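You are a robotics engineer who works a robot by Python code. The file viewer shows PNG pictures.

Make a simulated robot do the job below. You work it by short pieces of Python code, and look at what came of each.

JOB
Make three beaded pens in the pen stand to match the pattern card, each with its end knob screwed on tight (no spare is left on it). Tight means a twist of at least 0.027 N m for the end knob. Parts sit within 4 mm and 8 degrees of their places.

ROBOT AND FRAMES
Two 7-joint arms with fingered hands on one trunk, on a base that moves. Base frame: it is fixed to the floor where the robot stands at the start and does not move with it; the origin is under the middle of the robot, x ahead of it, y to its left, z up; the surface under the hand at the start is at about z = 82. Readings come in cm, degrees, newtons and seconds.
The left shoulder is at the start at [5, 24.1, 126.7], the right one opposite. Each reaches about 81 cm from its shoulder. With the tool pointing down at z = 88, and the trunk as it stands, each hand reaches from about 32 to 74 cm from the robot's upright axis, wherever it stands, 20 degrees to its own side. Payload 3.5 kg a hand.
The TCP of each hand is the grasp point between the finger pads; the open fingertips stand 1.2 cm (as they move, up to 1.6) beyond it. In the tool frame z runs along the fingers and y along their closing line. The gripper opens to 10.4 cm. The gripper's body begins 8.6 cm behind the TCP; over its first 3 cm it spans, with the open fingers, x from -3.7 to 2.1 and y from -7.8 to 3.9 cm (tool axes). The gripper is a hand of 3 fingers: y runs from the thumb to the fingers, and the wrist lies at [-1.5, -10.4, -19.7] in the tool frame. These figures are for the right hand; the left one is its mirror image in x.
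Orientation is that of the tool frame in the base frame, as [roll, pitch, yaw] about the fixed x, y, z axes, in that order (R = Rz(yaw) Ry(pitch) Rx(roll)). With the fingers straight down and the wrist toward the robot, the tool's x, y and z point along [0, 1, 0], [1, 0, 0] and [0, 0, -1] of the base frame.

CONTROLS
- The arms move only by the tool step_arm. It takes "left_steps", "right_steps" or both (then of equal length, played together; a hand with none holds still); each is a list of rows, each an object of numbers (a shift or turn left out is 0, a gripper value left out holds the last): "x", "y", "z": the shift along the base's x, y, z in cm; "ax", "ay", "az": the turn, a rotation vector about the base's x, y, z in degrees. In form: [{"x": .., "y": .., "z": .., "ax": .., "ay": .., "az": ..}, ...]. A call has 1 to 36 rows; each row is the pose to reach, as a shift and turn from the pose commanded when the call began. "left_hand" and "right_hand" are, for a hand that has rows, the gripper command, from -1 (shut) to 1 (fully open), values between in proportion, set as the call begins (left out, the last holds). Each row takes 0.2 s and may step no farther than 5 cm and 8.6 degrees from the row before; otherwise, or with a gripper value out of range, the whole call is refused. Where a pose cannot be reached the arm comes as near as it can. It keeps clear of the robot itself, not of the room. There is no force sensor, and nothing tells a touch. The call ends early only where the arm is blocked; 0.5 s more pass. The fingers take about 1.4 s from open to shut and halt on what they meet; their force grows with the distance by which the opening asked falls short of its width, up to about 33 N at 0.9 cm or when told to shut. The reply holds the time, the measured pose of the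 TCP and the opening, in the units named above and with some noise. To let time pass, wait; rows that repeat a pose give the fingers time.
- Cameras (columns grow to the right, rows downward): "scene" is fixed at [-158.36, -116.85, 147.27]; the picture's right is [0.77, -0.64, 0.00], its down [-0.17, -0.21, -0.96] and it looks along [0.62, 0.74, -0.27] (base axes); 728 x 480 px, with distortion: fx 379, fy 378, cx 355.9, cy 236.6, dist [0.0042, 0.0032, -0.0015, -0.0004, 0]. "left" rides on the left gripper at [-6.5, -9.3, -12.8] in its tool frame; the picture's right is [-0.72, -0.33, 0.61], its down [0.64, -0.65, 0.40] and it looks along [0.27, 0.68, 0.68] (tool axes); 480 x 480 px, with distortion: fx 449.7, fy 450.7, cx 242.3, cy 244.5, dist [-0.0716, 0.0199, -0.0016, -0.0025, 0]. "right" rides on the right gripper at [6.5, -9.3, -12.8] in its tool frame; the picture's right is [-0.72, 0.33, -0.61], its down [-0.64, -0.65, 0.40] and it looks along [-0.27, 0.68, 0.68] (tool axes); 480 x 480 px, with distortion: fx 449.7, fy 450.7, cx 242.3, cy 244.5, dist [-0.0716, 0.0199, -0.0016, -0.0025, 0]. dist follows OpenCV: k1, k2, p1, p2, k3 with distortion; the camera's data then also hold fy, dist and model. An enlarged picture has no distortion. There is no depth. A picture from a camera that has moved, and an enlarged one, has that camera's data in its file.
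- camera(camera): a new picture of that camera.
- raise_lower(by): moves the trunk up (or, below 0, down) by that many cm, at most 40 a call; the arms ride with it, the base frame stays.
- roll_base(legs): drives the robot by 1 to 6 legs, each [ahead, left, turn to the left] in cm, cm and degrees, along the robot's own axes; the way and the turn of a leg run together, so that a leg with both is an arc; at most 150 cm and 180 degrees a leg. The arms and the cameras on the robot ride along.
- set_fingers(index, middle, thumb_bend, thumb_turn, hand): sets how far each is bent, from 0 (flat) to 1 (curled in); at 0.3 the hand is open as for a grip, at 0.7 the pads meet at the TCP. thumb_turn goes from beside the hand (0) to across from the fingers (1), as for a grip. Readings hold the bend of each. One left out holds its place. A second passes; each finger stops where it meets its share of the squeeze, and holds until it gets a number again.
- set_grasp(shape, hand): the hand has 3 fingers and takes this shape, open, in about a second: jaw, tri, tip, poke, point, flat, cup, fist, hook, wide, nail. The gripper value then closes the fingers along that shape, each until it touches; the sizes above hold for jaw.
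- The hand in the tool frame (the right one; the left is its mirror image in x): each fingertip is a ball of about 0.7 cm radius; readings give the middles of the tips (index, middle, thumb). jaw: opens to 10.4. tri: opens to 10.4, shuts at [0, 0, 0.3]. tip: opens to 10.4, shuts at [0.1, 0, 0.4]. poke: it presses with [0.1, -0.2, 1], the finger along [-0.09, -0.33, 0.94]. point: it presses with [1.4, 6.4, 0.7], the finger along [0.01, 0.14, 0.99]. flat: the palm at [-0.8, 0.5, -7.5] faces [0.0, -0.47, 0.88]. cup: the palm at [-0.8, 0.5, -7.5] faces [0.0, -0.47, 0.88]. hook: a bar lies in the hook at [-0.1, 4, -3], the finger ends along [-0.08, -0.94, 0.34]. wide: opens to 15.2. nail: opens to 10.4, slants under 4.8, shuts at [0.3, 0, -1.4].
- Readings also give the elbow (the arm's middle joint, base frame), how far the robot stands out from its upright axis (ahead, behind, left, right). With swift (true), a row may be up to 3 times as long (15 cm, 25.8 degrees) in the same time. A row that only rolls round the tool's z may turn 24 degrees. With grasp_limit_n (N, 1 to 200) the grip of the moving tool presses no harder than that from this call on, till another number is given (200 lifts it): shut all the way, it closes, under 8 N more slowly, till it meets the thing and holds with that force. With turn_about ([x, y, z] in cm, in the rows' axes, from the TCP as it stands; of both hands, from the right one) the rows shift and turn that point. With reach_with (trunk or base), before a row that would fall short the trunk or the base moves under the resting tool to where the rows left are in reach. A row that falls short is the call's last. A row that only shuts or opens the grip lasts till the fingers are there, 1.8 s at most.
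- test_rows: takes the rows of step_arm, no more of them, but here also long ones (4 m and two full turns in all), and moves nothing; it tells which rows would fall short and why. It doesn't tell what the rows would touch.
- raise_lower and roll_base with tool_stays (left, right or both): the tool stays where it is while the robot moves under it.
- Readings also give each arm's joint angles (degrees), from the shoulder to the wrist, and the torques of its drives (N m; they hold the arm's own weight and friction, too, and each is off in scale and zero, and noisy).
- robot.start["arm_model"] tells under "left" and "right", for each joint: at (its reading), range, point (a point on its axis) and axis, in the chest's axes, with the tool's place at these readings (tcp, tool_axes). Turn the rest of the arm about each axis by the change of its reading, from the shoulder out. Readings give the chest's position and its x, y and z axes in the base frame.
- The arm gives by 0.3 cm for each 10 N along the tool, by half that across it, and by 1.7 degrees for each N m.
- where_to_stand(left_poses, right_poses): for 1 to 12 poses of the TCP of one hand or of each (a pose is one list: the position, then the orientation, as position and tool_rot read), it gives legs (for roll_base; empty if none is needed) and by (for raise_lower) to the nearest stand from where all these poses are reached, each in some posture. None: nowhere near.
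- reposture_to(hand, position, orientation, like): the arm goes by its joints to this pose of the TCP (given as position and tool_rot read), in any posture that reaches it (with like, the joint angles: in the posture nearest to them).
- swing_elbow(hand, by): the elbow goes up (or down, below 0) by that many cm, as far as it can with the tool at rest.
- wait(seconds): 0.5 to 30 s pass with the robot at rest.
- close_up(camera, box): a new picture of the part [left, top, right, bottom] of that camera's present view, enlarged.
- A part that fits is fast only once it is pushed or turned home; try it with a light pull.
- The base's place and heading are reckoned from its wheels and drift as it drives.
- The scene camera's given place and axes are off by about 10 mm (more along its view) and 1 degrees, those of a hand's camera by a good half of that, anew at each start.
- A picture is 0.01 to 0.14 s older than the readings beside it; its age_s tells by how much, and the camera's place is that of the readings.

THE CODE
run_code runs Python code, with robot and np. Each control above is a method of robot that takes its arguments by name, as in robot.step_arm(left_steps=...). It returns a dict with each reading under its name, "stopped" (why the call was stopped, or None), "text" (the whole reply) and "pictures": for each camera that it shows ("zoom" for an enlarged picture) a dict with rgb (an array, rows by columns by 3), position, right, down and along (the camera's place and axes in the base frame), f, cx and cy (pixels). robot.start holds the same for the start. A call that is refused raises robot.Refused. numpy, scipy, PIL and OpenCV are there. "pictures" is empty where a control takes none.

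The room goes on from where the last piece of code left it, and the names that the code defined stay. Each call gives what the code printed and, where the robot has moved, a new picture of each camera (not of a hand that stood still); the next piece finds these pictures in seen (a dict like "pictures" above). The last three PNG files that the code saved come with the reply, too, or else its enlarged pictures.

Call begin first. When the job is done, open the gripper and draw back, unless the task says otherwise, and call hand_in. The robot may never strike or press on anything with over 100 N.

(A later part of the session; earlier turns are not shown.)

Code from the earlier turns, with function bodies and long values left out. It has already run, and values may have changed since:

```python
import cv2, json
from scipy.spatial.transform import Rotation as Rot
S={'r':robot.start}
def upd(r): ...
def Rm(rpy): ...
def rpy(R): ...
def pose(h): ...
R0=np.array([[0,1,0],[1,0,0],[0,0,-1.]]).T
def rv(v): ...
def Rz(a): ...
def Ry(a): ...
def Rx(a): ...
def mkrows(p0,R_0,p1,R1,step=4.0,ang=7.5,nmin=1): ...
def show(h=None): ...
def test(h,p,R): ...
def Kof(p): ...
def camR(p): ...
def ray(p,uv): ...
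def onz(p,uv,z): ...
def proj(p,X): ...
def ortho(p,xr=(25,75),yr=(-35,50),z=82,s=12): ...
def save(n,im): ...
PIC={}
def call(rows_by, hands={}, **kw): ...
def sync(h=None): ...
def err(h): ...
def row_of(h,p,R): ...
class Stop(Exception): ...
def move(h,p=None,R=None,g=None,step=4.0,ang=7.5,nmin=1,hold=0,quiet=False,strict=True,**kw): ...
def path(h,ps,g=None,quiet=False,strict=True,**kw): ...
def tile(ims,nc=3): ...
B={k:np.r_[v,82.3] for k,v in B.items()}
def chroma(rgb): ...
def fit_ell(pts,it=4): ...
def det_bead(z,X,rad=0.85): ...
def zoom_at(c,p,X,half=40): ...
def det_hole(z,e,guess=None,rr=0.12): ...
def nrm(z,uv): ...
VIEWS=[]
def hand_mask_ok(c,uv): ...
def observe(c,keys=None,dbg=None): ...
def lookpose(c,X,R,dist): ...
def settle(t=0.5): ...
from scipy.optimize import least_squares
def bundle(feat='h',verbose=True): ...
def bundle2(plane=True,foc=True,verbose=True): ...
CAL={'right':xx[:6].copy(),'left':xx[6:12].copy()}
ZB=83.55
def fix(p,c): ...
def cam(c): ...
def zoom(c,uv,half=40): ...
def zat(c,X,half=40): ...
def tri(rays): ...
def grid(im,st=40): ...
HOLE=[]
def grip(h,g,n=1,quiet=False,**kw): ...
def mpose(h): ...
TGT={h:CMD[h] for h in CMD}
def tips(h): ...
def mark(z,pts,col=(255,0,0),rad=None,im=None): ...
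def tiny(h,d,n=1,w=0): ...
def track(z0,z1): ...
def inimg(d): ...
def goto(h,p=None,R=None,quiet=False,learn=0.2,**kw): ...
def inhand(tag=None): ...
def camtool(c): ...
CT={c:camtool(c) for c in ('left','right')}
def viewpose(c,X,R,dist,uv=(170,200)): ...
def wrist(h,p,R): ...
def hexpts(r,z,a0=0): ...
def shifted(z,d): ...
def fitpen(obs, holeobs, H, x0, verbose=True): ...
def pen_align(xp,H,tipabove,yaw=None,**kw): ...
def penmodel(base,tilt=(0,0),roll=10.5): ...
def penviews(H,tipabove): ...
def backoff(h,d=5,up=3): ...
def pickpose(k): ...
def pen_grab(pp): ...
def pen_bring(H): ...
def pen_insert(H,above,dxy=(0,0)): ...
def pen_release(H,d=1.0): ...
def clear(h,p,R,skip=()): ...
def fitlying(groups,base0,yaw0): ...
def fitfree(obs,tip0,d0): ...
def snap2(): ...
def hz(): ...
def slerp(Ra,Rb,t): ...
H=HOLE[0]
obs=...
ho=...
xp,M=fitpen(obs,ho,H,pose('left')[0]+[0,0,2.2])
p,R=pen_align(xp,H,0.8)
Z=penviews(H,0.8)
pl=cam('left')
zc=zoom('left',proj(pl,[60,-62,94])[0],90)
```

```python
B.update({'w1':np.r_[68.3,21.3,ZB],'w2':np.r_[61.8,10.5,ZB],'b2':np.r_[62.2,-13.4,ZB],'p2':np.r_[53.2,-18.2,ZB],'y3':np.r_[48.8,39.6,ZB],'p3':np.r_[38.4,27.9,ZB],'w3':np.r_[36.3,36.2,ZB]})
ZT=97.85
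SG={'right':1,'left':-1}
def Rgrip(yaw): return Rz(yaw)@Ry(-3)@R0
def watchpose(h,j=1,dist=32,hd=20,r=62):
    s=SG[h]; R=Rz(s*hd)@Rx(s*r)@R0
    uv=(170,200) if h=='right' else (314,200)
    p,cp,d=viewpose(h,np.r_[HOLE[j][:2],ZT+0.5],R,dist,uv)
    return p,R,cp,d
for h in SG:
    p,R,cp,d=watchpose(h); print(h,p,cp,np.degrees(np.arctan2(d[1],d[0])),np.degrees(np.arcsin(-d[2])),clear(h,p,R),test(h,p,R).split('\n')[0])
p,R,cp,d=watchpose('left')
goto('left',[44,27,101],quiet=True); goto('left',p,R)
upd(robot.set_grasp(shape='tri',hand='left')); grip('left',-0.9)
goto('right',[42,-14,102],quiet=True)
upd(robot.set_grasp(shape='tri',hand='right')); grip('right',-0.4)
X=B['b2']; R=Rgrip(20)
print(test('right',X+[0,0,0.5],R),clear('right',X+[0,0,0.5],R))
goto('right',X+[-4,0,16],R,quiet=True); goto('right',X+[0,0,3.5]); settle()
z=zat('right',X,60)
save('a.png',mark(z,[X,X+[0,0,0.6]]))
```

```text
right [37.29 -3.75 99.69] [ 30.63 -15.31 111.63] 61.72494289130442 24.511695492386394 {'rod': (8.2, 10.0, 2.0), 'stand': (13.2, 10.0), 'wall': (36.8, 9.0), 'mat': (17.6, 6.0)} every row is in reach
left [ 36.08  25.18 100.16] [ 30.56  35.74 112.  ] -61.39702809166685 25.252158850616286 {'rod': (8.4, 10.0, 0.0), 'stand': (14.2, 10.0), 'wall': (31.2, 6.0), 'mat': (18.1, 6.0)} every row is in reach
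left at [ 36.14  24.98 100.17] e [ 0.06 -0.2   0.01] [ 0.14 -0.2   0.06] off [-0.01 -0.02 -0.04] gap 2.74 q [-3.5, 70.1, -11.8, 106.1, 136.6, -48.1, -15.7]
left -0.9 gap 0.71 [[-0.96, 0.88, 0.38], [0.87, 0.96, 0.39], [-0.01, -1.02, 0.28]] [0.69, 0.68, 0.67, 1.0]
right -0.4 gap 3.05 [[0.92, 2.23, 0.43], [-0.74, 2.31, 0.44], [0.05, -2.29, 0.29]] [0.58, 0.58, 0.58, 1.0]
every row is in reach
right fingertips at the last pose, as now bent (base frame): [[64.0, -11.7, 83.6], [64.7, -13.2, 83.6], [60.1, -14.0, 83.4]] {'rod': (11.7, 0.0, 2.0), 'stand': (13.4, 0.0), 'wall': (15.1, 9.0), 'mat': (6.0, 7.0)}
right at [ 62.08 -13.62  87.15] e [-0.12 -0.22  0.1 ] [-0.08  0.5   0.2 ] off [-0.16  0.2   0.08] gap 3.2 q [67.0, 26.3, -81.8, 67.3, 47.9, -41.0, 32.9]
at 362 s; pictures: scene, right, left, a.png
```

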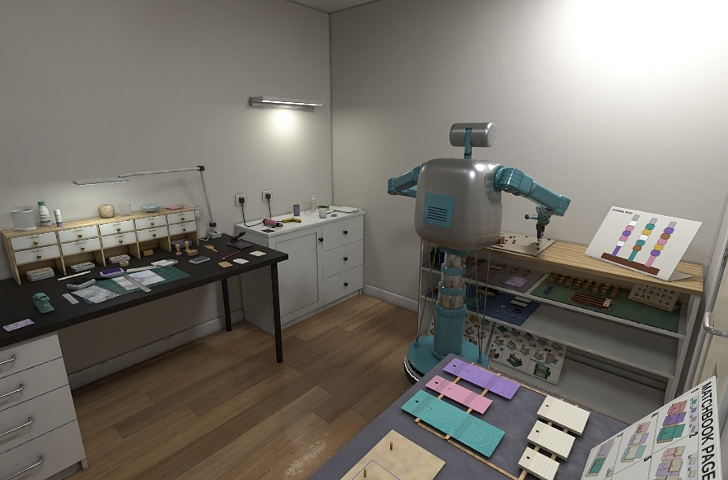

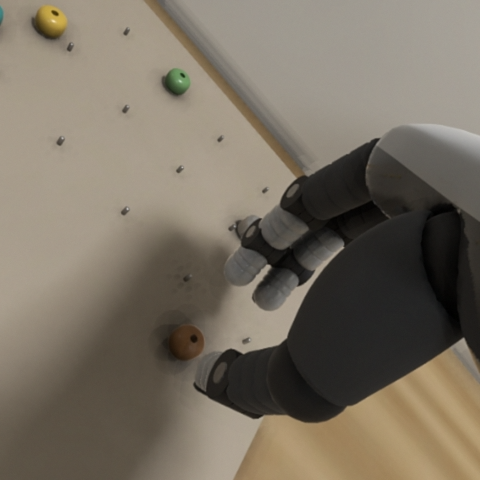

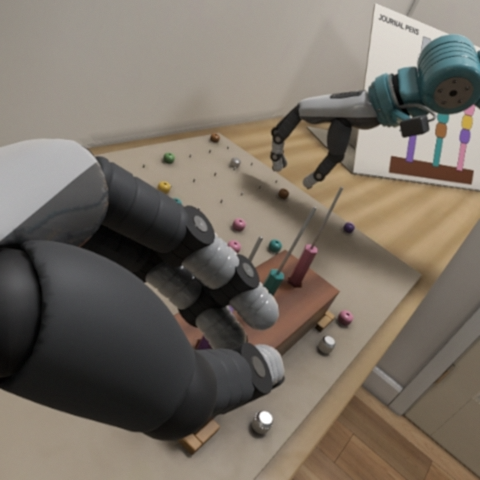

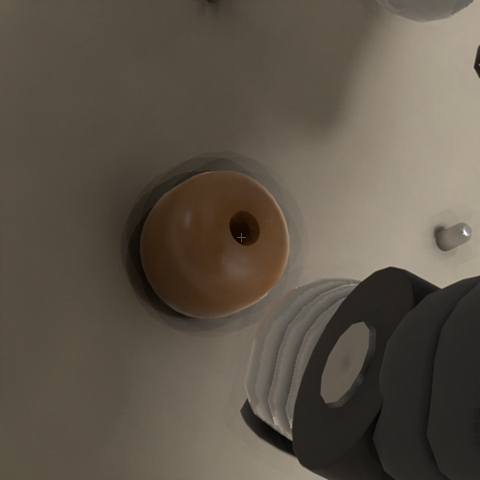

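```python
for c in SG:
    Vs=[V for V in VIEWS if V['c']==c]
    t=np.mean([V['tcp'][1].T@(V['pos'][0]-V['tcp'][0]) for V in Vs],0); Rc=Rot.from_matrix([V['tcp'][1].T@V['R'][0] for V in Vs]).mean().as_matrix()
    new=(t+Rc@CAL[c][:3],Rc@rv(CAL[c][3:])); print(c,t,new[0],CT[c][0],Rot.from_matrix(new[1]@CT[c][1].T).as_rotvec(degrees=True)); CT[c]=new
def bycmd(z):
    # the same picture, with the camera placed from the commanded pose
    c=z['cam']; p,R=TGT[c]; q=dict(z); q['position']=p+R@CT[c][0]; q['right'],q['down'],q['along']=(R@CT[c][1]).T; return q
def circ(X,r,axis=(0,0,1),n=48):
    a=np.array(axis,float); a/=np.linalg.norm(a); u=np.cross(a,[1,0,0.01]); u/=np.linalg.norm(u); v=np.cross(a,u)
    t=np.linspace(0,2*np.pi,n,endpoint=False); return np.array(X)+r*(np.outer(np.cos(t),u)+np.outer(np.sin(t),v))
RH=0.19
def det_top(z,X,search=0.7,axis=(0,0,1)):
    uv=proj(z,X)[0]; px=z['f']/np.dot(X-z['position'],z['along'])
    E=proj(z,circ(X,RH,axis))-uv
    g=np.log(cv2.GaussianBlur(z['rgb'].astype('f4').sum(2),(0,0),0.8)+20)
    k=int(np.abs(E).max()*1.6)+4
    def poly(s):
        m=np.zeros((8*(2*k+1),8*(2*k+1)),'u1'); cv2.fillPoly(m,[np.round((E*s+k+0.5)*8).astype('i4')],255); return cv2.resize(m,(2*k+1,2*k+1),interpolation=cv2.INTER_AREA).astype('f4')/255
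    inner=poly(1.0)-poly(0.55); outer=poly(1.45)-poly(1.0)
    yy,xx_=np.mgrid[-k:k+1,-k:k+1]; an=np.arctan2(yy,xx_); sc=[]
    for a in np.arange(6)*np.pi/3:
        w=np.maximum(np.cos(an-a),0)**2
        sc.append(cv2.filter2D(g,-1,(outer*w/np.sum(outer*w)-inner*w/np.sum(inner*w)).astype('f4')))
    sc=np.array(sc); Sx=np.tanh(sc/0.6).mean(0)+np.tanh(sc/0.6).min(0)
    Y,Xg=np.mgrid[:480,:480]; Sx[np.hypot(Xg-uv[0],Y-uv[1])>search*px]=-9
    y,x=np.unravel_index(np.argmax(Sx),Sx.shape); m=sc.mean(0)
    y=int(np.clip(y,3,476)); x=int(np.clip(x,3,476))
    sub=m[y-2:y+3,x-2:x+3]; j,i=np.unravel_index(np.argmax(sub[1:4,1:4]),(3,3)); y2,x2=y-1+j,x-1+i
    sx=0.5*(m[y2,x2-1]-m[y2,x2+1])/(m[y2,x2-1]-2*m[y2,x2]+m[y2,x2+1]-1e-9); sy=0.5*(m[y2-1,x2]-m[y2+1,x2])/(m[y2-1,x2]-2*m[y2,x2]+m[y2+1,x2]-1e-9)
    c=np.array([x2+np.clip(sx,-1,1),y2+np.clip(sy,-1,1)])
    return c,float(Sx[y,x]),E+c
def drawpoly(im,P,col=(0,255,0),closed=True): cv2.polylines(im,[np.round(np.array(P)*16).astype('i4')],closed,col,1,cv2.LINE_AA,4); return im
def locate(h,X,half=50):
    top=X+[0,0,0.6]; z=zat(h,top,half)
    c,s,E=det_top(bycmd(z),top,0.9)
    a=onz(bycmd(z),c,ZB+0.6); b=onz(z,c,ZB+0.6)
    print('locate',a,b,'score',round(s,2))
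    return np.r_[(0.7*a+0.3*b)[:2],ZB],s,drawpoly(z['rgb'].copy(),E)
X,s,im=locate('right',B['b2'])
zl=zat('left',X+[0,0,0.6]); c,s2,E=det_top(zl,X+[0,0,0.6],0.9); print(onz(zl,c,ZB+0.6),s2)
save('a.png',np.hstack([im,drawpoly(zl['rgb'].copy(),E)]))
```

```text
right [  6.48  -9.12 -12.86] [  6.49 -10.03 -13.25] [  6.51 -10.21 -13.19] [-0.1   0.08  0.12]
left [ -6.54  -9.3  -12.82] [ -6.72  -8.79 -12.68] [ -6.68  -8.79 -12.66] [0.02 0.06 0.14]
locate [ 62.04 -13.12  84.15] [ 61.85 -13.26  84.15] score 1.51
[ 62.   -13.24  84.15] 1.5216064453125
at 362 s; pictures: a.png
```

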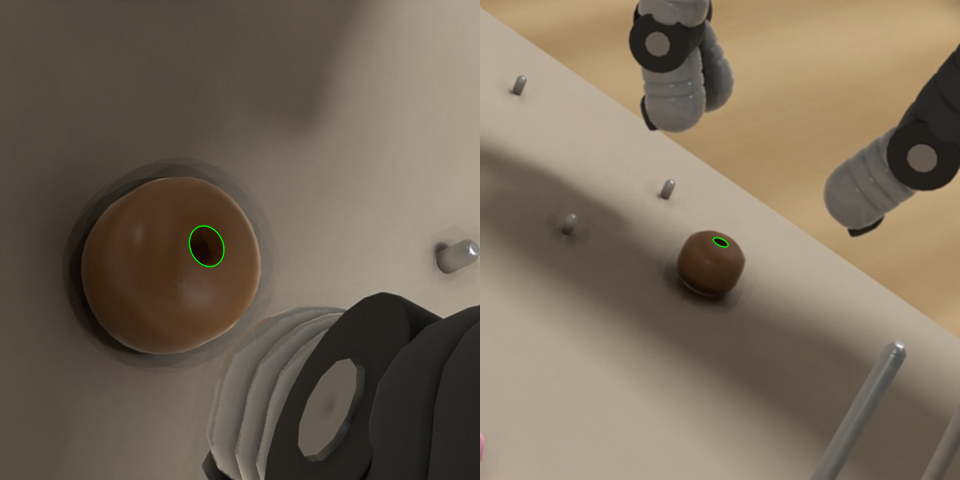

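```python
PINS=np.array([np.array([61.2,6.25])+i*np.array([0.795,-4.29])+j*np.array([4.9,0.9]) for i in range(6) for j in range(3)])
GO=-0.5; ZG=84.06; YB=0.12
def gpos(X,R,z=None):
    p=np.array(X,float)-R@[0,YB,0.35]; p[2]=ZG if z is None else z; return p
def fing_clear(X,R,me,others=None):
    p=gpos(X,R); F=[p+R@v for v in ([0.88,2.0,0.4],[-0.88,2.0,0.4],[0,-2.0,0.3],[0.88,1.2,0.4],[-0.88,1.2,0.4],[0,-1.4,0.3],[0.88,2.6,0],[-0.88,2.6,0],[0,-2.6,0])]
    a=min(np.linalg.norm(f[:2]-q) for f in F[:6] for q in PINS)-0.8
    b=min(np.linalg.norm(f[:2]-v[:2]) for f in F for k,v in B.items() if k!=me)-1.55
    return round(float(a),2),round(float(b),2)
def pick(h,k,R,N=4):
    X=B[k]
    goto(h,gpos(X,R)+[0,0,2.6],R,step=2,quiet=True); settle()
    X,s,im=locate(h,X); B[k]=X
    assert s>0.5
    p=gpos(X,R)
    goto(h,p+[0,0,1.2],step=1,quiet=True); goto(h,p,step=0.3); settle()
    a=zoom(h,proj(bycmd(cam(h)),X)[0],60)['rgb']
    grip(h,-1,n=2,grasp_limit_n=N); settle()
    b=zoom(h,proj(bycmd(cam(h)),X)[0],60)['rgb']; uv=proj(bycmd(PIC[h]),X)[0]
    goto(h,p+[0,0,2.4],step=0.6,quiet=True); settle()
    c=zoom(h,uv,60)['rgb']; print(S['r'][h+'_fingertips'])
    save('a.png',tile([cv2.resize(i,(360,360)) for i in (im,a,b,c)],4))
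B['b2']=X; grip('right',GO)
print([(y,fing_clear(X,Rgrip(y),'b2')) for y in (-10,0,10,20)])
pick('right','b2',Rgrip(3))
```

```text
right -0.5 gap 2.47 [[0.87, 1.94, 0.39], [-0.9, 1.93, 0.39], [-0.08, -2.02, 0.3]] [0.6, 0.61, 0.61, 1.0]
[(-10, (0.92, 6.66)), (0, (0.67, 6.32)), (10, (0.47, 6.06)), (20, (0.42, 5.89))]
locate [ 62.   -13.33  84.15] [ 61.78 -13.35  84.15] score 1.77
right at [ 61.9  -13.4   84.16] e [ 0.1  -0.05  0.1 ] [-0.21  0.29 -0.1 ] off [-0.13  0.19  0.11] gap 2.49 q [62.8, 21.4, -80.5, 65.6, 29.3, -49.6, 58.8]
right -1 gap 0.3 [[0.87, 0.57, 0.33], [-0.91, 0.84, 0.45], [-0.06, -1.41, 0.42]] [0.7, 0.68, 0.69, 1.0]
[[0.93, 0.7, 0.44], [-0.9, 0.93, 0.42], [0.0, -1.24, 0.38]]
at 371 s; pictures: scene, right, a.png
```

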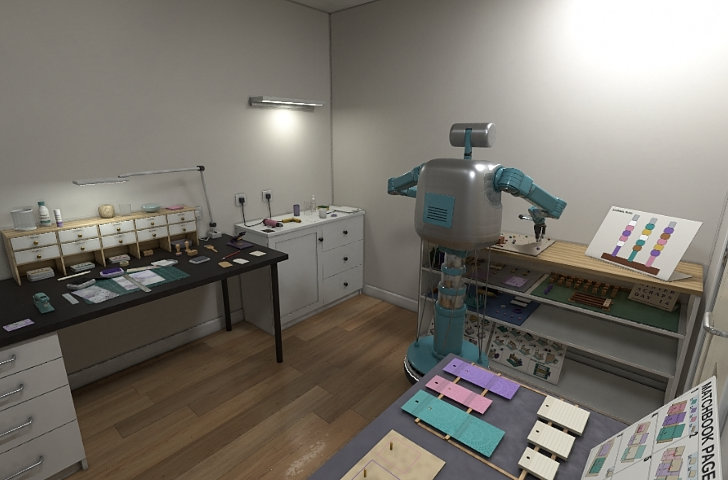

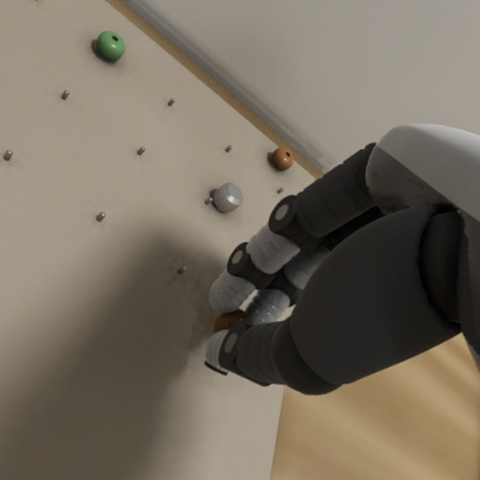

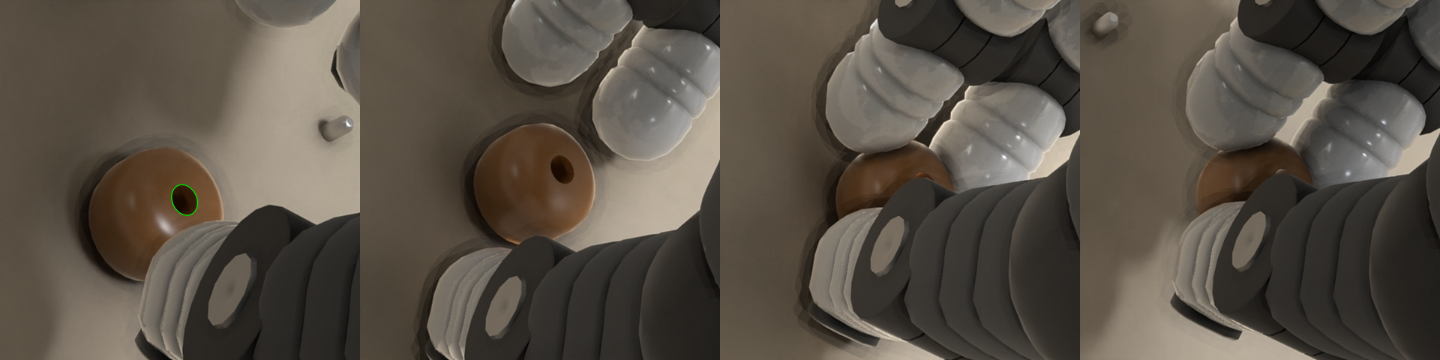

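```python
p,R=TGT['right']
zl=zat('left',p,40)
im=mark(zl,tips('right'),rad=0.7)
save('a.png',cv2.resize(np.hstack([zl['rgb'][120:360,120:360],im[120:360,120:360]]),(1200,600),interpolation=cv2.INTER_CUBIC))
```

```text
at 371 s; pictures: a.png
```

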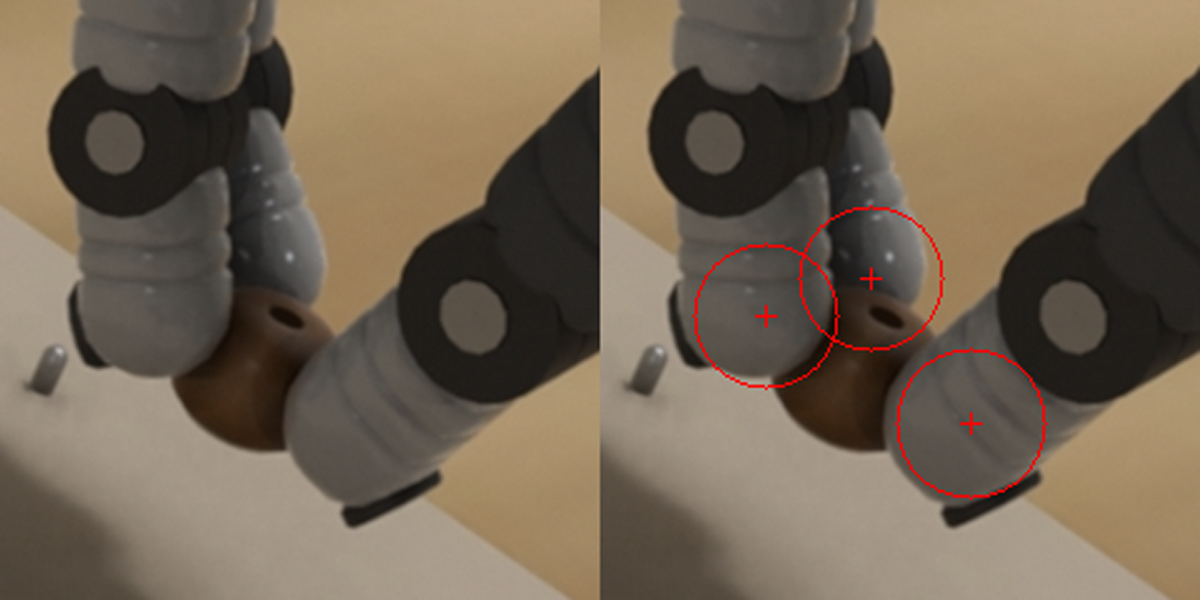

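```python
ZS=102.0
YAW={'right':30,'left':-30}
def carry(h,j,R=None,above=2.0):
    R=Rgrip(YAW[h]) if R is None else R
    p=TGT[h][0]
    goto(h,np.r_[p[:2],ZS],step=2.5,quiet=True)
    goto(h,np.r_[TIP[j][:2],ZS],R,step=2.5,ang=5,quiet=True)
    goto(h,np.r_[TIP[j][:2],ZT+0.6+0.5+above],step=1); settle()
TIP=[np.r_[HOLE[j][:2],ZT] for j in range(3)]
carry('right',1,above=1.2)
p,R=TGT['right']
Xm=np.r_[p[:2],ZT+0.7]
zo=zat('right',Xm,60); zw=zat('left',Xm,40)
save('a.png',cv2.resize(np.hstack([grid(zo['rgb']),grid(zw['rgb'])]),(1440,720),interpolation=cv2.INTER_CUBIC))
```

```text
right at [ 44.5   10.44 100.16] e [0.08 0.11 0.01] [ 0.07  0.27 -0.1 ] off [-0.13  0.28  0.05] gap 0.32 q [74.5, 6.0, -83.3, 100.1, 35.8, -78.4, 63.0]
at 377 s; pictures: scene, right, a.png
```

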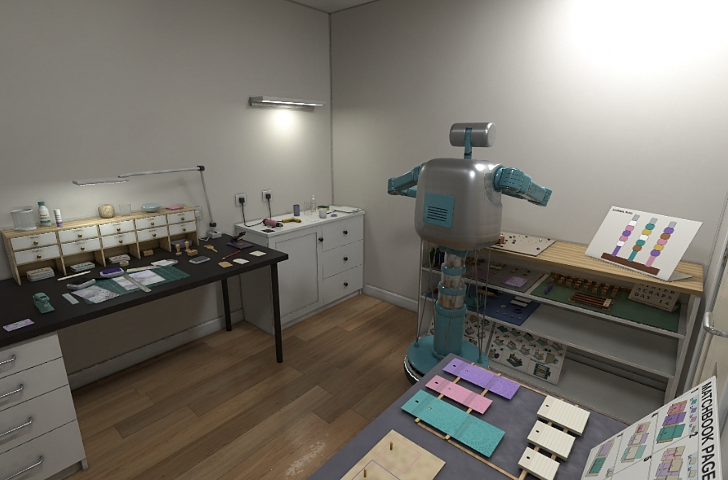

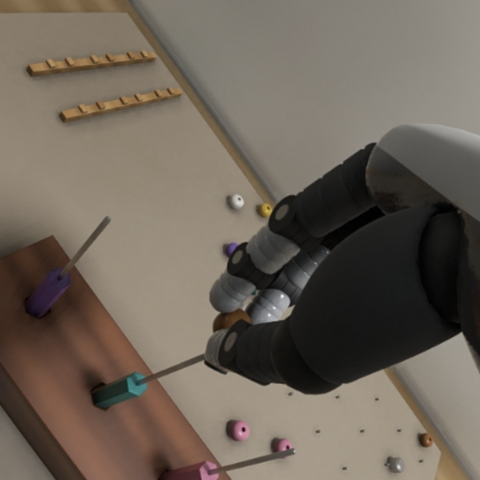

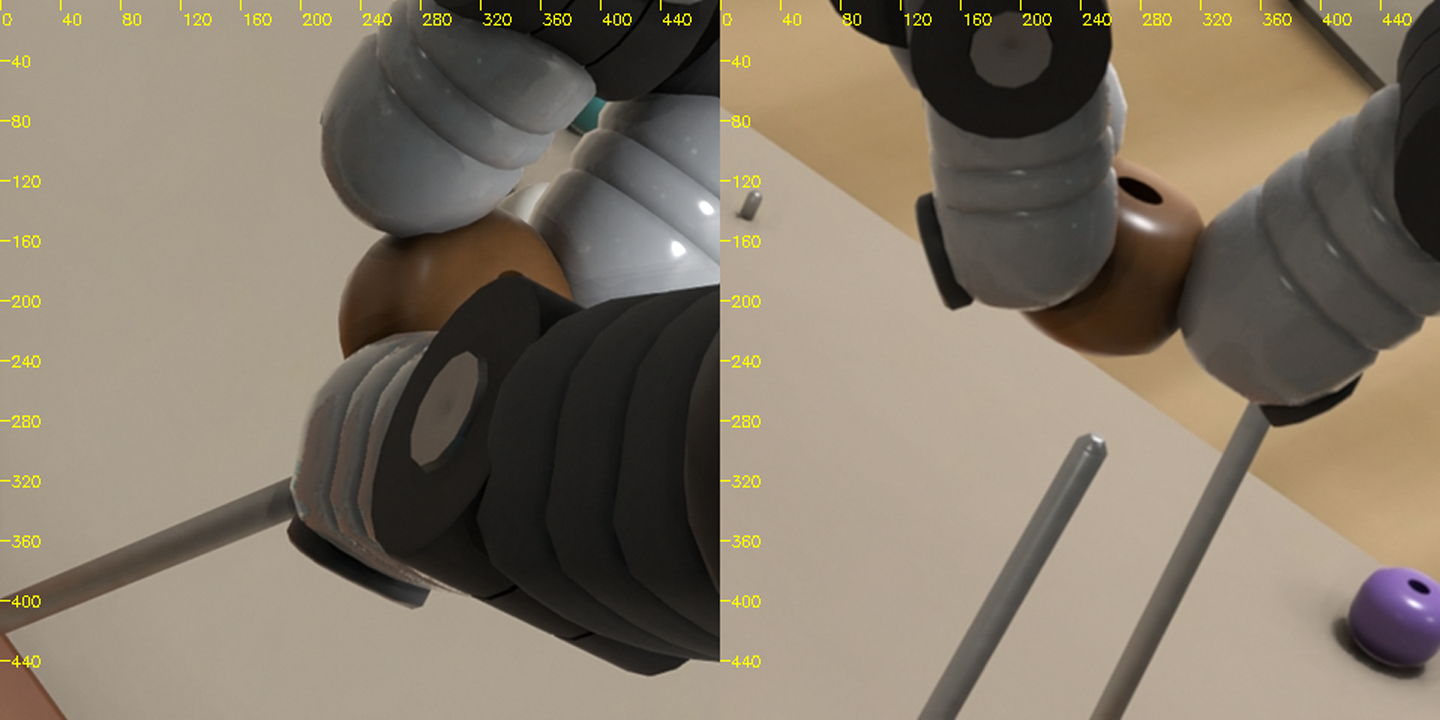

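```python
from scipy.ndimage import map_coordinates
from scipy.spatial import ConvexHull
BS=[0.78,0.6,2.6]
def axisR(a):
    a=np.array(a,float); a/=np.linalg.norm(a); c=np.cross([0,0,1],a); n=np.linalg.norm(c)
    return np.eye(3) if n<1e-9 else rv(c/n*np.degrees(np.arctan2(n,a[2])))
def beadpts(bs=None):
    a,b,n=BS if bs is None else bs
    t=np.linspace(-np.pi/2,np.pi/2,41); r=a*np.abs(np.cos(t))**(2/n); z=b*np.sign(t)*np.abs(np.sin(t))**(2/n)
    f=np.linspace(0,2*np.pi,60,endpoint=False)
    return np.c_[np.outer(r,np.cos(f)).ravel(),np.outer(r,np.sin(f)).ravel(),np.repeat(z,60)]
def outline(z,X,pts=None,axis=(0,0,1),n=120):
    P=proj(z,np.array(X)+(beadpts() if pts is None else pts)@axisR(axis).T); H=P[ConvexHull(P).vertices]
    H=np.vstack([H,H[:1]]); s=np.r_[0,np.cumsum(np.linalg.norm(np.diff(H,axis=0),axis=1))]; u=np.linspace(0,s[-1],n,endpoint=False)
    Q=np.c_[np.interp(u,s,H[:,0]),np.interp(u,s,H[:,1])]; T=np.roll(Q,-2,0)-np.roll(Q,2,0); N=np.c_[T[:,1],-T[:,0]]; N/=np.linalg.norm(N,axis=1)[:,None]
    if np.mean(np.sum(N*(Q-Q.mean(0)),1))<0: N=-N
    return Q,N
def samp(im,P):
    P=np.asarray(P); return np.stack([map_coordinates(im[...,k],[P[...,1],P[...,0]],order=1,mode='nearest') for k in range(im.shape[2])],-1)
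def logim(z,s=0.9): return np.log(cv2.GaussianBlur(z['rgb'].astype('f4'),(0,0),s)+15)
def edgepts(L,Q,N,rng):
    t=np.arange(-rng,rng+0.01,0.25); V=samp(L,Q[:,None,:]+t[None,:,None]*N[:,None,:]); g=np.linalg.norm(V[:,8:]-V[:,:-8],axis=2); i=g.argmax(1)
    return t[4:-4][i],g.max(1)
zq=zat('left',B['p2']); zq2=zat('right',B['k2']); out=[]
for z,X in ((zq,B['p2']),(zq2,B['k2'])):
    d=det_bead(z,X); X=onz(z,d[0][0],ZB); c,s,E=det_top(z,X+[0,0,0.6],0.4); L=logim(z)
    Q,N=outline(z,X); t,g=edgepts(L,Q,N,7); EP=Q+t[:,None]*N
    def res(x):
        Xx=X+np.r_[x[:2],0]; Q,N=outline(z,Xx,beadpts(x[2:5]),n=360); i=np.linalg.norm(EP[:,None]-Q[None],axis=2).argmin(1)
        return np.r_[np.sum((EP-Q[i])*N[i],1),(proj(z,Xx+[0,0,x[3]*0.99])[0]-c)*3]
    s=least_squares(res,np.r_[0,0,BS],loss='soft_l1',f_scale=0.5,diff_step=None,x_scale=[.1,.1,.1,.1,1]); print(s.x,np.median(np.abs(s.fun)))
    out.append(drawpoly(z['rgb'].copy(),outline(z,X+np.r_[s.x[:2],0],beadpts(s.x[2:5]))[0]))
save('a.png',np.hstack(out))
```

```text
[-0.03  0.07  0.76  0.63  3.44] 0.4038071274197918
[-0.01  0.01  0.77  0.6   4.  ] 0.26221167463321626
at 377 s; pictures: a.png
```

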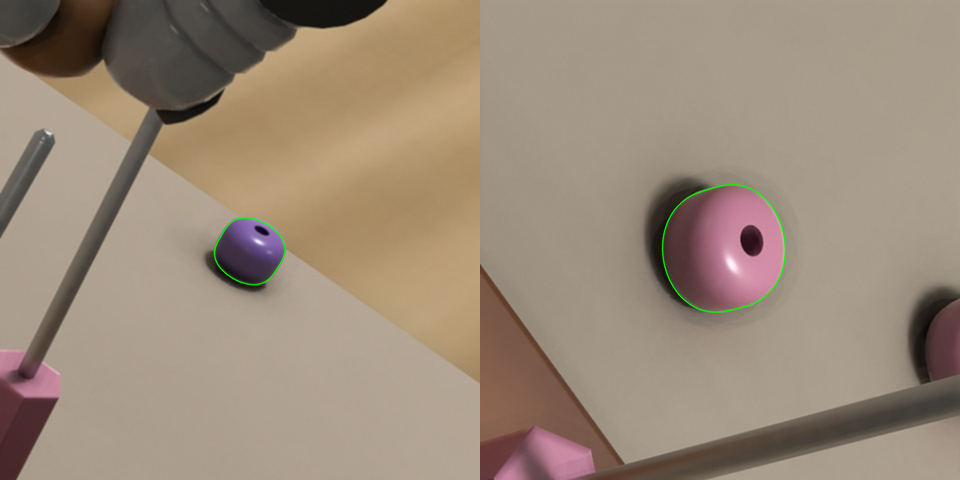

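```python
BS=[0.78,0.6,3.2]; RR=0.145
REF={'b':(0.52,-0.55),'k':(0.42,0.2),'p':(0.3,0.65),'t':(-0.85,0.0),'y':(0.2,-0.9),'w':None}
def beadness(z,col):
    if REF[col] is None: return None
    c=chroma(z['rgb']); r=np.array(REF[col]); n=np.linalg.norm(r); u=r/n
    al=c@u; pe=np.abs(c@[u[1],-u[0]])
    lo=0.72 if col=='b' else 0.55
    return np.clip((al/n-lo)/0.15+0.5,0,1)*np.clip((0.45*np.maximum(al,n)-pe)/0.08,0,1)
def fit_outline(z,X,col,search=0.4,axis=(0,0,1),pts=None):
    Q,N=outline(z,X,pts,axis=axis); px=z['f']/np.dot(X-z['position'],z['along']); L=logim(z,1.0); Bn=beadness(z,col) if col in REF else None
    def score(T):
        P=Q[None]+T[:,None]; e=np.linalg.norm(samp(L,P+1.5*N)-samp(L,P-1.5*N),axis=2); e=np.tanh(e/0.3)
        if Bn is None: return e.mean(1)
        b=Bn[...,None]; i=samp(b,P-4*N)[...,0]; o=np.maximum(samp(b,P+4*N)[...,0],samp(b,P+9*N)[...,0])
        return (e*i*(1-o)+0.15*e-0.7*o*samp(b,P)[...,0]).mean(1)
    r=int(search*px); g=np.arange(-r,r+1,2.); T=np.array([(a,b) for a in g for b in g if a*a+b*b<=r*r]); s=score(T); t=T[s.argmax()]
    g=np.arange(-2,2.1,0.5); T=t+np.array([(a,b) for a in g for b in g]); s=score(T); t=T[s.argmax()]
    return proj(z,X)[0]+t,float(s.max()),Q+t
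def det_rod(z,T,axis=(0,0,1),s0=0.3,s1=1.6,search=0.7,tip=True,dang=4):
    # T: guess of the tip; returns the image line (point, direction toward the tip) and the tip
    a=np.array(axis,float); L=logim(z,0.9)
    ss=np.linspace(s0,s1,30); C=np.array(T)-ss[:,None]*a; P=proj(z,C); dep=(C-z['position'])@z['along']; 
    u=P[0]-P[-1]; u/=np.linalg.norm(u); n=np.array([-u[1],u[0]])
    # half width in pixels
    side=np.cross(a,C[0]-z['position']); side/=np.linalg.norm(side); hw=np.abs((proj(z,C+RR*side)-P)@n)
    px=hw.mean()/RR; Pm=P.mean(0); l=(P-Pm)@u
    def sc(o,t,ws=1.0):
        c=Pm+l[None,:,None]*u+(o[:,None]+np.tan(np.radians(t))[:,None]*l[None])[...,None]*n; out=[]
        for sg in (1,-1):
            E=c+sg*ws*hw[None,:,None]*n; out.append(np.tanh(np.linalg.norm(samp(L,E+1.5*n)-samp(L,E-1.5*n),axis=2)/0.25).mean(1))
        return np.minimum(*out)+0.5*(out[0]+out[1])
    O,A=np.meshgrid(np.arange(-search*px,search*px,1.),np.arange(-dang,dang+.1,1.)); O=O.ravel(); A=A.ravel(); s=sc(O,A); i=s.argmax()
    O,A=np.meshgrid(O[i]+np.arange(-2,2.1,0.25),A[i]+np.arange(-1,1.1,0.25)); O=O.ravel(); A=A.ravel(); s=sum(sc(O,A,w) for w in (0.95,1,1.05))/3; i=s.argmax()
    p0=Pm+O[i]*n; u2=u+np.tan(np.radians(A[i]))*n; u2/=np.linalg.norm(u2); n2=np.array([-u2[1],u2[0]])
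    R={'p':p0,'u':u2,'n':n2,'score':float(s[i]),'hw':hw[0],'lmax':l.max()}
    if tip:
        # slide the outline of the pointed end along the line
        pts=np.vstack([circ([0,0,0],0.06,n=24),circ([0,0,-0.13],RR,n=24),circ([0,0,-1.2],RR,n=24)])
        Q,N=outline(z,T,pts,axis=a,n=200); t0=proj(z,T)[0]; m=((Q-t0)@u>-0.2*px); Q=Q[m]-t0; N=N[m]
        base=p0+((t0-p0)@u2)*u2; d=np.arange(-0.5*px,0.5*px,0.5); Pp=base+d[:,None,None]*u2+Q[None]
        e=np.tanh(np.linalg.norm(samp(L,Pp+1.5*N)-samp(L,Pp-1.5*N),axis=2)/0.2); w=0.3+np.clip(N@u2,0,1)
        # beyond the tip the rod's side edges must be gone
        ex=0
        for sg in (1,-1):
            E=base+(d[:,None,None]+np.linspace(0.02,0.15,6)[None,:,None]*px)*u2+sg*hw[0]*n2; ex=ex+np.tanh(np.linalg.norm(samp(L,E+1.5*n2)-samp(L,E-1.5*n2),axis=2)/0.25).mean(1)/2
        s=(e*w).sum(1)/w.sum()-0.4*ex; i=s.argmax(); R['tip']=base+d[i]*u2; R['ts']=float(s[i]); R['Q']=R['tip']+Q
    return R
def drawrod(im,R):
    for sg in (1,-1): drawpoly(im,[R['p']+sg*R['hw']*R['n']-R['u']*R['lmax'],R['p']+sg*R['hw']*R['n']+R['u']*R['lmax']],(255,255,0),False)
    if 'tip' in R: cv2.drawMarker(im,tuple(int(round(a)) for a in R['tip']),(255,0,0),cv2.MARKER_CROSS,9,1)
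    return im
p,R=TGT['right']; Xb=p+R@[0,-0.15,0.5]
ims=[]
for z,s0,s1,tp in ((zo,1.0,3.0,False),(zw,0.4,1.8,True)):
    c,s,Q=fit_outline(z,Xb,'b',0.5); Rd=det_rod(z,TIP[1],s0=s0,s1=s1,tip=tp,search=0.9); print(c,s,{k:v for k,v in Rd.items() if k!='Q'})
    ims.append(drawrod(drawpoly(z['rgb'].copy(),Q),Rd))
c,s,E=det_top(zw,Xb+[0,0,0.6],0.5); print(c,s); drawpoly(ims[1],E,(0,255,255))
save('a.png',cv2.resize(np.hstack(ims),(1440,720),interpolation=cv2.INTER_CUBIC))
save('b.png',np.hstack([(beadness(z,'b')*255).astype('u1') for z in (zo,zw)]))
```

```text
[308.3  223.34] 0.2015525360232276 {'p': array([129.43, 357.95]), 'u': array([ 0.92, -0.39]), 'n': array([0.39, 0.92]), 'score': 1.956864833831787, 'hw': np.float64(13.234721754348493), 'lmax': np.float64(53.98204262517283)}
[251.03 167.38] 0.2658801911300853 {'p': array([204.08, 373.71]), 'u': array([ 0.5 , -0.87]), 'n': array([0.87, 0.5 ]), 'score': 1.934216856956482, 'hw': np.float64(12.15487395523362), 'lmax': np.float64(51.76854322276799), 'tip': array([250.62, 292.02]), 'ts': 0.8713395348202978}
[279.86 126.65] 1.8965075016021729
at 377 s; pictures: a.png, b.png
```

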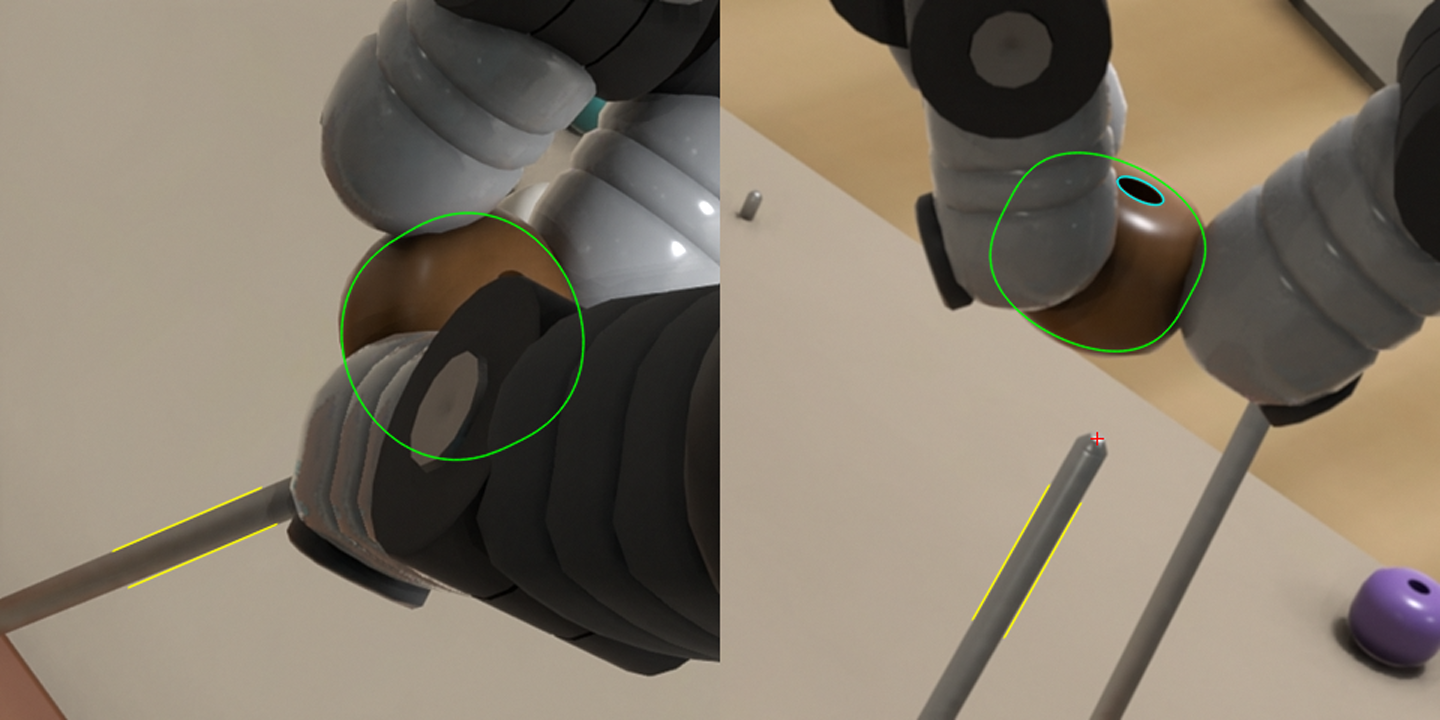

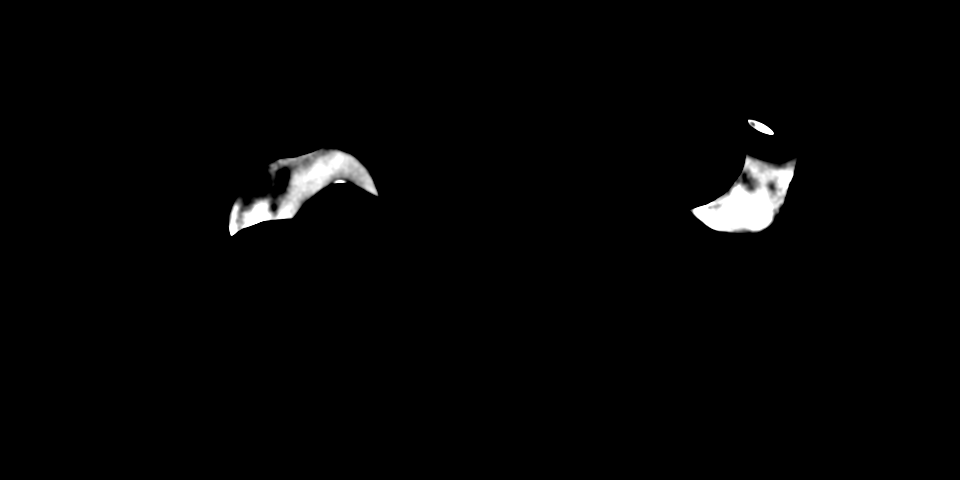

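```python
OTHER={'right':'left','left':'right'}
def beadness(z,col):
    if REF[col] is None: return None
    c=chroma(z['rgb']); r=np.array(REF[col]); n=np.linalg.norm(r); u=r/n
    al=c@u; pe=np.abs(c@[u[1],-u[0]])
    lo=0.62 if col=='b' else 0.45
    return np.clip((al/n-lo)/0.15+0.5,0,1)*np.clip((0.5*np.maximum(al,n)-pe)/0.08,0,1)
def plane(z,Rd):
    o,d1=ray(z,Rd['p']); _,d2=ray(z,Rd['p']+60*Rd['u']); n=np.cross(d1,d2); return o,n/np.linalg.norm(n)
INH={'right':np.array([0,-0.15,0.5]),'left':np.array([0,-0.15,0.5])}
AX=[np.array([0,0,1.])]*3
NB=[0,0,0]
def measure(h,j,col,srch=0.9,man={},name='a.png',show=True,bs=0.45):
    w=OTHER[h]; p,R=TGT[h]; Xb=p+R@INH[h]; T=TIP[j]
    zo=zat(h,(Xb+T)/2-[0,0,0.5],60); zw=zat(w,(Xb+T)/2+[0,0,0.2],40)
    free=6.5-1.2*NB[j]; gap=Xb[2]-0.6-T[2]
    Rw_=det_rod(zw,T,AX[j],s0=0.35,s1=min(1.8,free-0.75),search=srch)
    s0=float(np.clip(1.9-gap,0.4,1.7)); s1=min(s0+2,free-0.8)
    Ro=det_rod(zo,T,AX[j],s0=s0,s1=s1,search=srch,tip=False) if s1-s0>0.3 else None
    if 'tip' in man: Rw_['tip']=np.array(man['tip'],float)
    o,d=ray(zw,Rw_['tip']); ow,nw=plane(zw,Rw_)
    if Ro is not None:
        oo,no=plane(zo,Ro); T=o+d*np.dot(oo-o,no)/np.dot(d,no); ax=np.cross(no,nw); ax*=np.sign(ax[2])/np.linalg.norm(ax)
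    else:
        T=o+d*np.dot(T-o,d); ax=AX[j]
    ch,sh,E=det_top(zw,Xb+[0,0,0.6],bs+0.1)
    cw,sw,Qw=fit_outline(zw,Xb,col,bs); co,so,Qo=fit_outline(zo,Xb,col,bs)
    if 'co' in man: Qo=Qo+np.array(man['co'])-co; co=np.array(man['co'],float)
    if 'cw' in man: Qw=Qw+np.array(man['cw'])-cw; cw=np.array(man['cw'],float)
    pxw=zw['f']/np.dot(Xb-zw['position'],zw['along']); pxo=zo['f']/np.dot(Xb-zo['position'],zo['along'])
    uo=proj(zo,Xb+[0,0,.1])[0]-proj(zo,Xb)[0]; uo/=np.linalg.norm(uo); n_o=np.array([-uo[1],uo[0]])
    def res(x):
        a=np.r_[x[3:5],1]; a/=np.linalg.norm(a); e=(proj(zo,x[:3])[0]-co)/pxo
        return np.r_[(proj(zw,x[:3]+0.6*a)[0]-ch)/pxw/0.01*(sh>0.8),(proj(zw,x[:3])[0]-cw)/pxw/0.025,e@n_o/0.03,e@uo/0.25,x[3:5]/0.07]
    s=least_squares(res,np.r_[Xb,0,0]); X=s.x[:3]; a=np.r_[s.x[3:5],1]; a/=np.linalg.norm(a)
    bot=X-0.6*a; d=bot-T; g=d@ax; lat=d-g*ax
    Mz=dict(T=T,ax=ax,X=X,a=a,lat=lat,gap=g,zo=zo,zw=zw,co=co,cw=cw,ch=ch,Rw=Rw_,Ro=Ro,inh=R.T@(X-p),cost=s.cost,ok=(Rw_['score']>1.0 and Rw_['ts']>0.35 and sh>0.8 and s.cost<6 and (Ro is None or Ro['score']>1.0)))
    print(f"tip {T} lean {np.degrees(ax[:2])} | bead in hand {Mz['inh']} tilt {np.degrees(a[:2])} | lat mm {lat*10} gap {g:.2f} | sc rod {Rw_['score']:.1f} {Rw_['ts']:.2f} {0 if Ro is None else Ro['score']:.1f} hole {sh:.1f} out {sw:.2f} {so:.2f} cost {s.cost:.1f} co {co}")
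    a_=drawpoly(zo['rgb'].copy(),Qo); b_=drawrod(drawpoly(drawpoly(zw['rgb'].copy(),Qw),E,(0,255,255)),Rw_)
    if Ro is not None: drawrod(a_,Ro)
    Mz['im']=np.hstack([a_,b_])
    if show: save(name,Mz['im'])
    return Mz
def adopt(h,j,Mz):
    TIP[j]=Mz['T'].copy(); INH[h]=Mz['inh'].copy()
    if Mz['Ro'] is not None and NB[j]<3: AX[j]=Mz['ax'].copy()
def approach(h,j,Mz,gap=0.3):
    adopt(h,j,Mz); d=-Mz['lat']+(gap-Mz['gap'])*AX[j]; p=TGT[h][0]
    if Mz['gap']-gap<0.4: goto(h,p+[0,0,0.6],quiet=True,learn=0)
    goto(h,p+d+0.5*AX[j],step=0.6,quiet=True,learn=0); goto(h,p+d,step=0.2,quiet=True,learn=0); settle()
Mz=measure('right',1,'b',name='a.png')
approach('right',1,Mz)
Mz=measure('right',1,'b',srch=0.3,name='b.png',bs=0.25)
```

```text
tip [44.31  9.66 97.74] lean [-0.65 -1.78] | bead in hand [-0.38  0.19  0.9 ] tilt [-3.41 -3.38] | lat mm [5.53 5.16 0.22] gap 0.90 | sc rod 1.9 0.88 1.9 hole 1.9 out 0.32 0.27 cost 1.3 co [328.46 210.78]
tip [44.27  9.74 97.79] lean [-0.4  -2.27] | bead in hand [-0.45  0.11  0.93] tilt [-4.67 -5.98] | lat mm [ 0.16 -1.47 -0.06] gap 0.22 | sc rod 2.0 0.89 1.9 hole 2.0 out 0.42 0.27 cost 3.8 co [286.74 226.  ]
at 379 s; pictures: scene, right, a.png, b.png
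```

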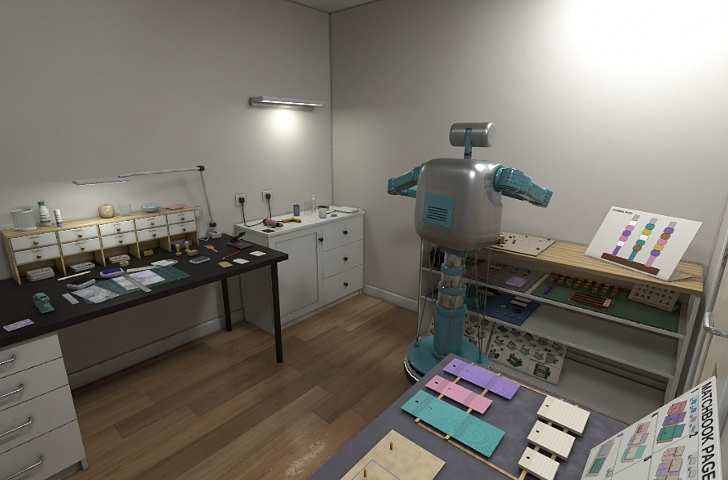

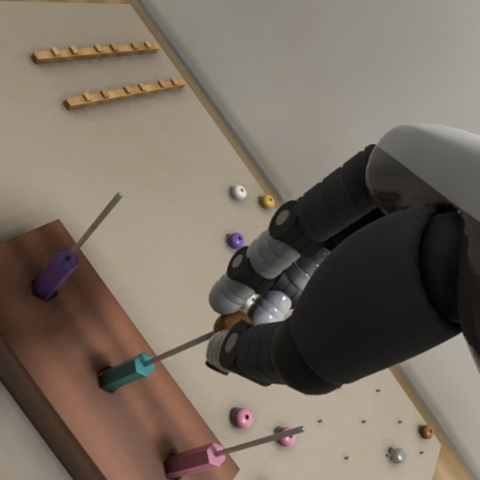

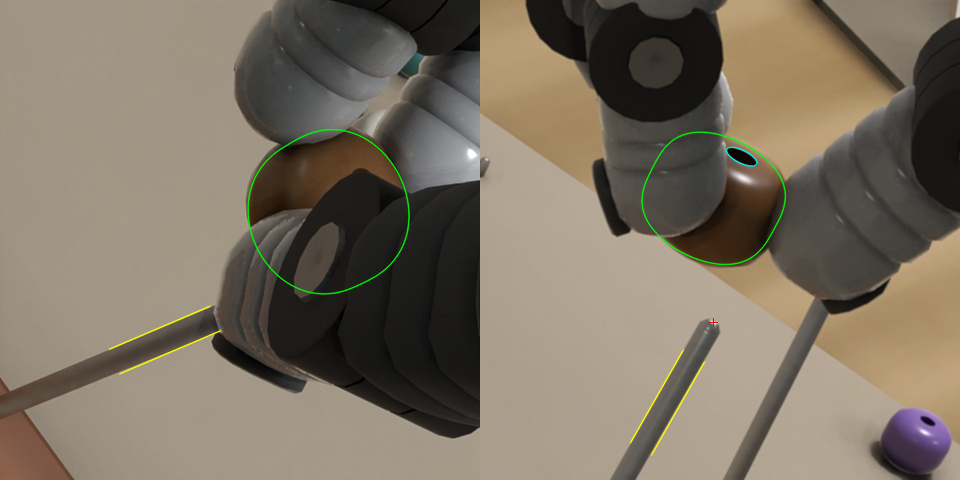

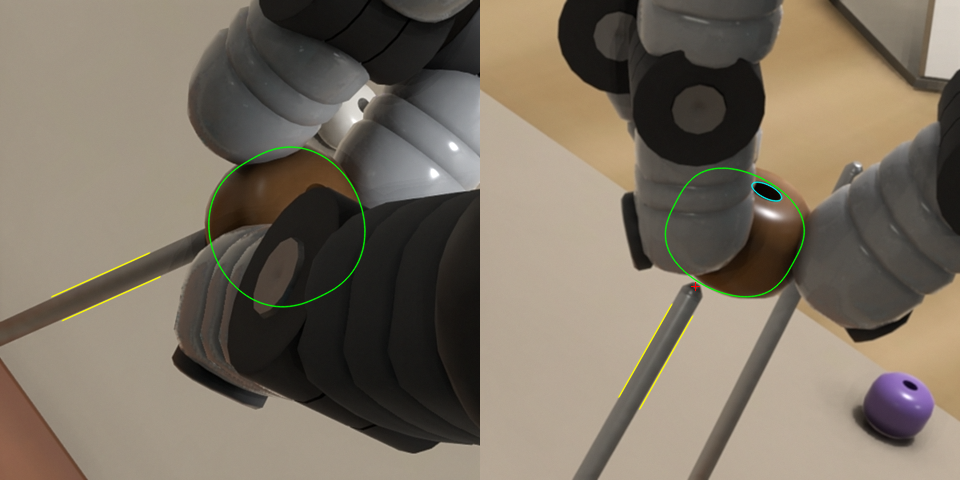

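```python
_fit_outline=fit_outline
def fit_outline(z,X,col,search=0.4,axis=(0,0,1),pts=None):
    c,s,Q=_fit_outline(z,X,col,search,axis,pts)
    Q0,N=outline(z,X,pts,axis=axis); L=logim(z,0.8); Bn=beadness(z,col) if col in REF else None
    ok=np.ones(len(Q),bool)
    if Bn is not None:
        b=Bn[...,None]; ok=np.maximum(samp(b,Q-9*N)[...,0],samp(b,Q-14*N)[...,0])>0.3
        ok=ok|np.roll(ok,3)|np.roll(ok,-3)|np.roll(ok,6)|np.roll(ok,-6)
    def score(T):
        P=Q[None]+T[:,None]; Tn=np.c_[-N[:,1],N[:,0]]
        gn=np.linalg.norm(samp(L,P+1.3*N)-samp(L,P-1.3*N),axis=2); gt=np.linalg.norm(samp(L,P+1.3*Tn)-samp(L,P-1.3*Tn),axis=2)
        e=np.tanh(np.maximum(gn-2*gt,0)/0.15)*ok
        if Bn is not None: e=e-1.0*samp(b,P+2.5*N)[...,0]
        return e.mean(1)
    g=np.arange(-9,9.1,0.5); T=np.array([(a,b_) for a in g for b_ in g]); sc=score(T); sc=cv2.GaussianBlur(sc.reshape(len(g),-1),(0,0),2.0).ravel(); t=T[sc.argmax()]
    return c+t,float(sc.max()),Q+t
ims=[]
for bs in ([0.78,0.6,3.2],[0.8,0.6,3.0],[0.8,0.62,2.8],[0.8,0.6,2.6]):
    BS=bs; Mz=measure('right',1,'b',srch=0.3,bs=0.25,show=False); ims.append(np.hstack([Mz['im'][110:350,170:410],Mz['im'][110:350,610:850]]))
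save('a.png',cv2.resize(tile(ims,2),(1680,840),interpolation=cv2.INTER_CUBIC))
```

```text
tip [44.27  9.74 97.79] lean [-0.4  -2.27] | bead in hand [-0.39  0.07  0.91] tilt [-0.85 -3.48] | lat mm [-0.96 -1.43 -0.06] gap 0.24 | sc rod 2.0 0.89 1.9 hole 2.0 out 0.41 0.28 cost 1.2 co [285.74 223.5 ]
tip [44.27  9.74 97.79] lean [-0.4  -2.27] | bead in hand [-0.4   0.08  0.91] tilt [-1.59 -3.92] | lat mm [-0.74 -1.46 -0.06] gap 0.24 | sc rod 2.0 0.89 1.9 hole 2.0 out 0.41 0.28 cost 1.5 co [286.24 224.  ]
tip [44.27  9.74 97.79] lean [-0.4  -2.27] | bead in hand [-0.39  0.07  0.91] tilt [-1.38 -3.6 ] | lat mm [-0.83 -1.44 -0.06] gap 0.24 | sc rod 2.0 0.89 1.9 hole 2.0 out 0.41 0.27 cost 1.3 co [286.24 223.5 ]
tip [44.27  9.74 97.79] lean [-0.4  -2.27] | bead in hand [-0.37  0.07  0.9 ] tilt [-0.78 -3.93] | lat mm [-1.02 -1.24 -0.06] gap 0.25 | sc rod 2.0 0.89 1.9 hole 2.0 out 0.42 0.22 cost 1.6 co [286.74 221.5 ]
at 379 s; pictures: a.png
```

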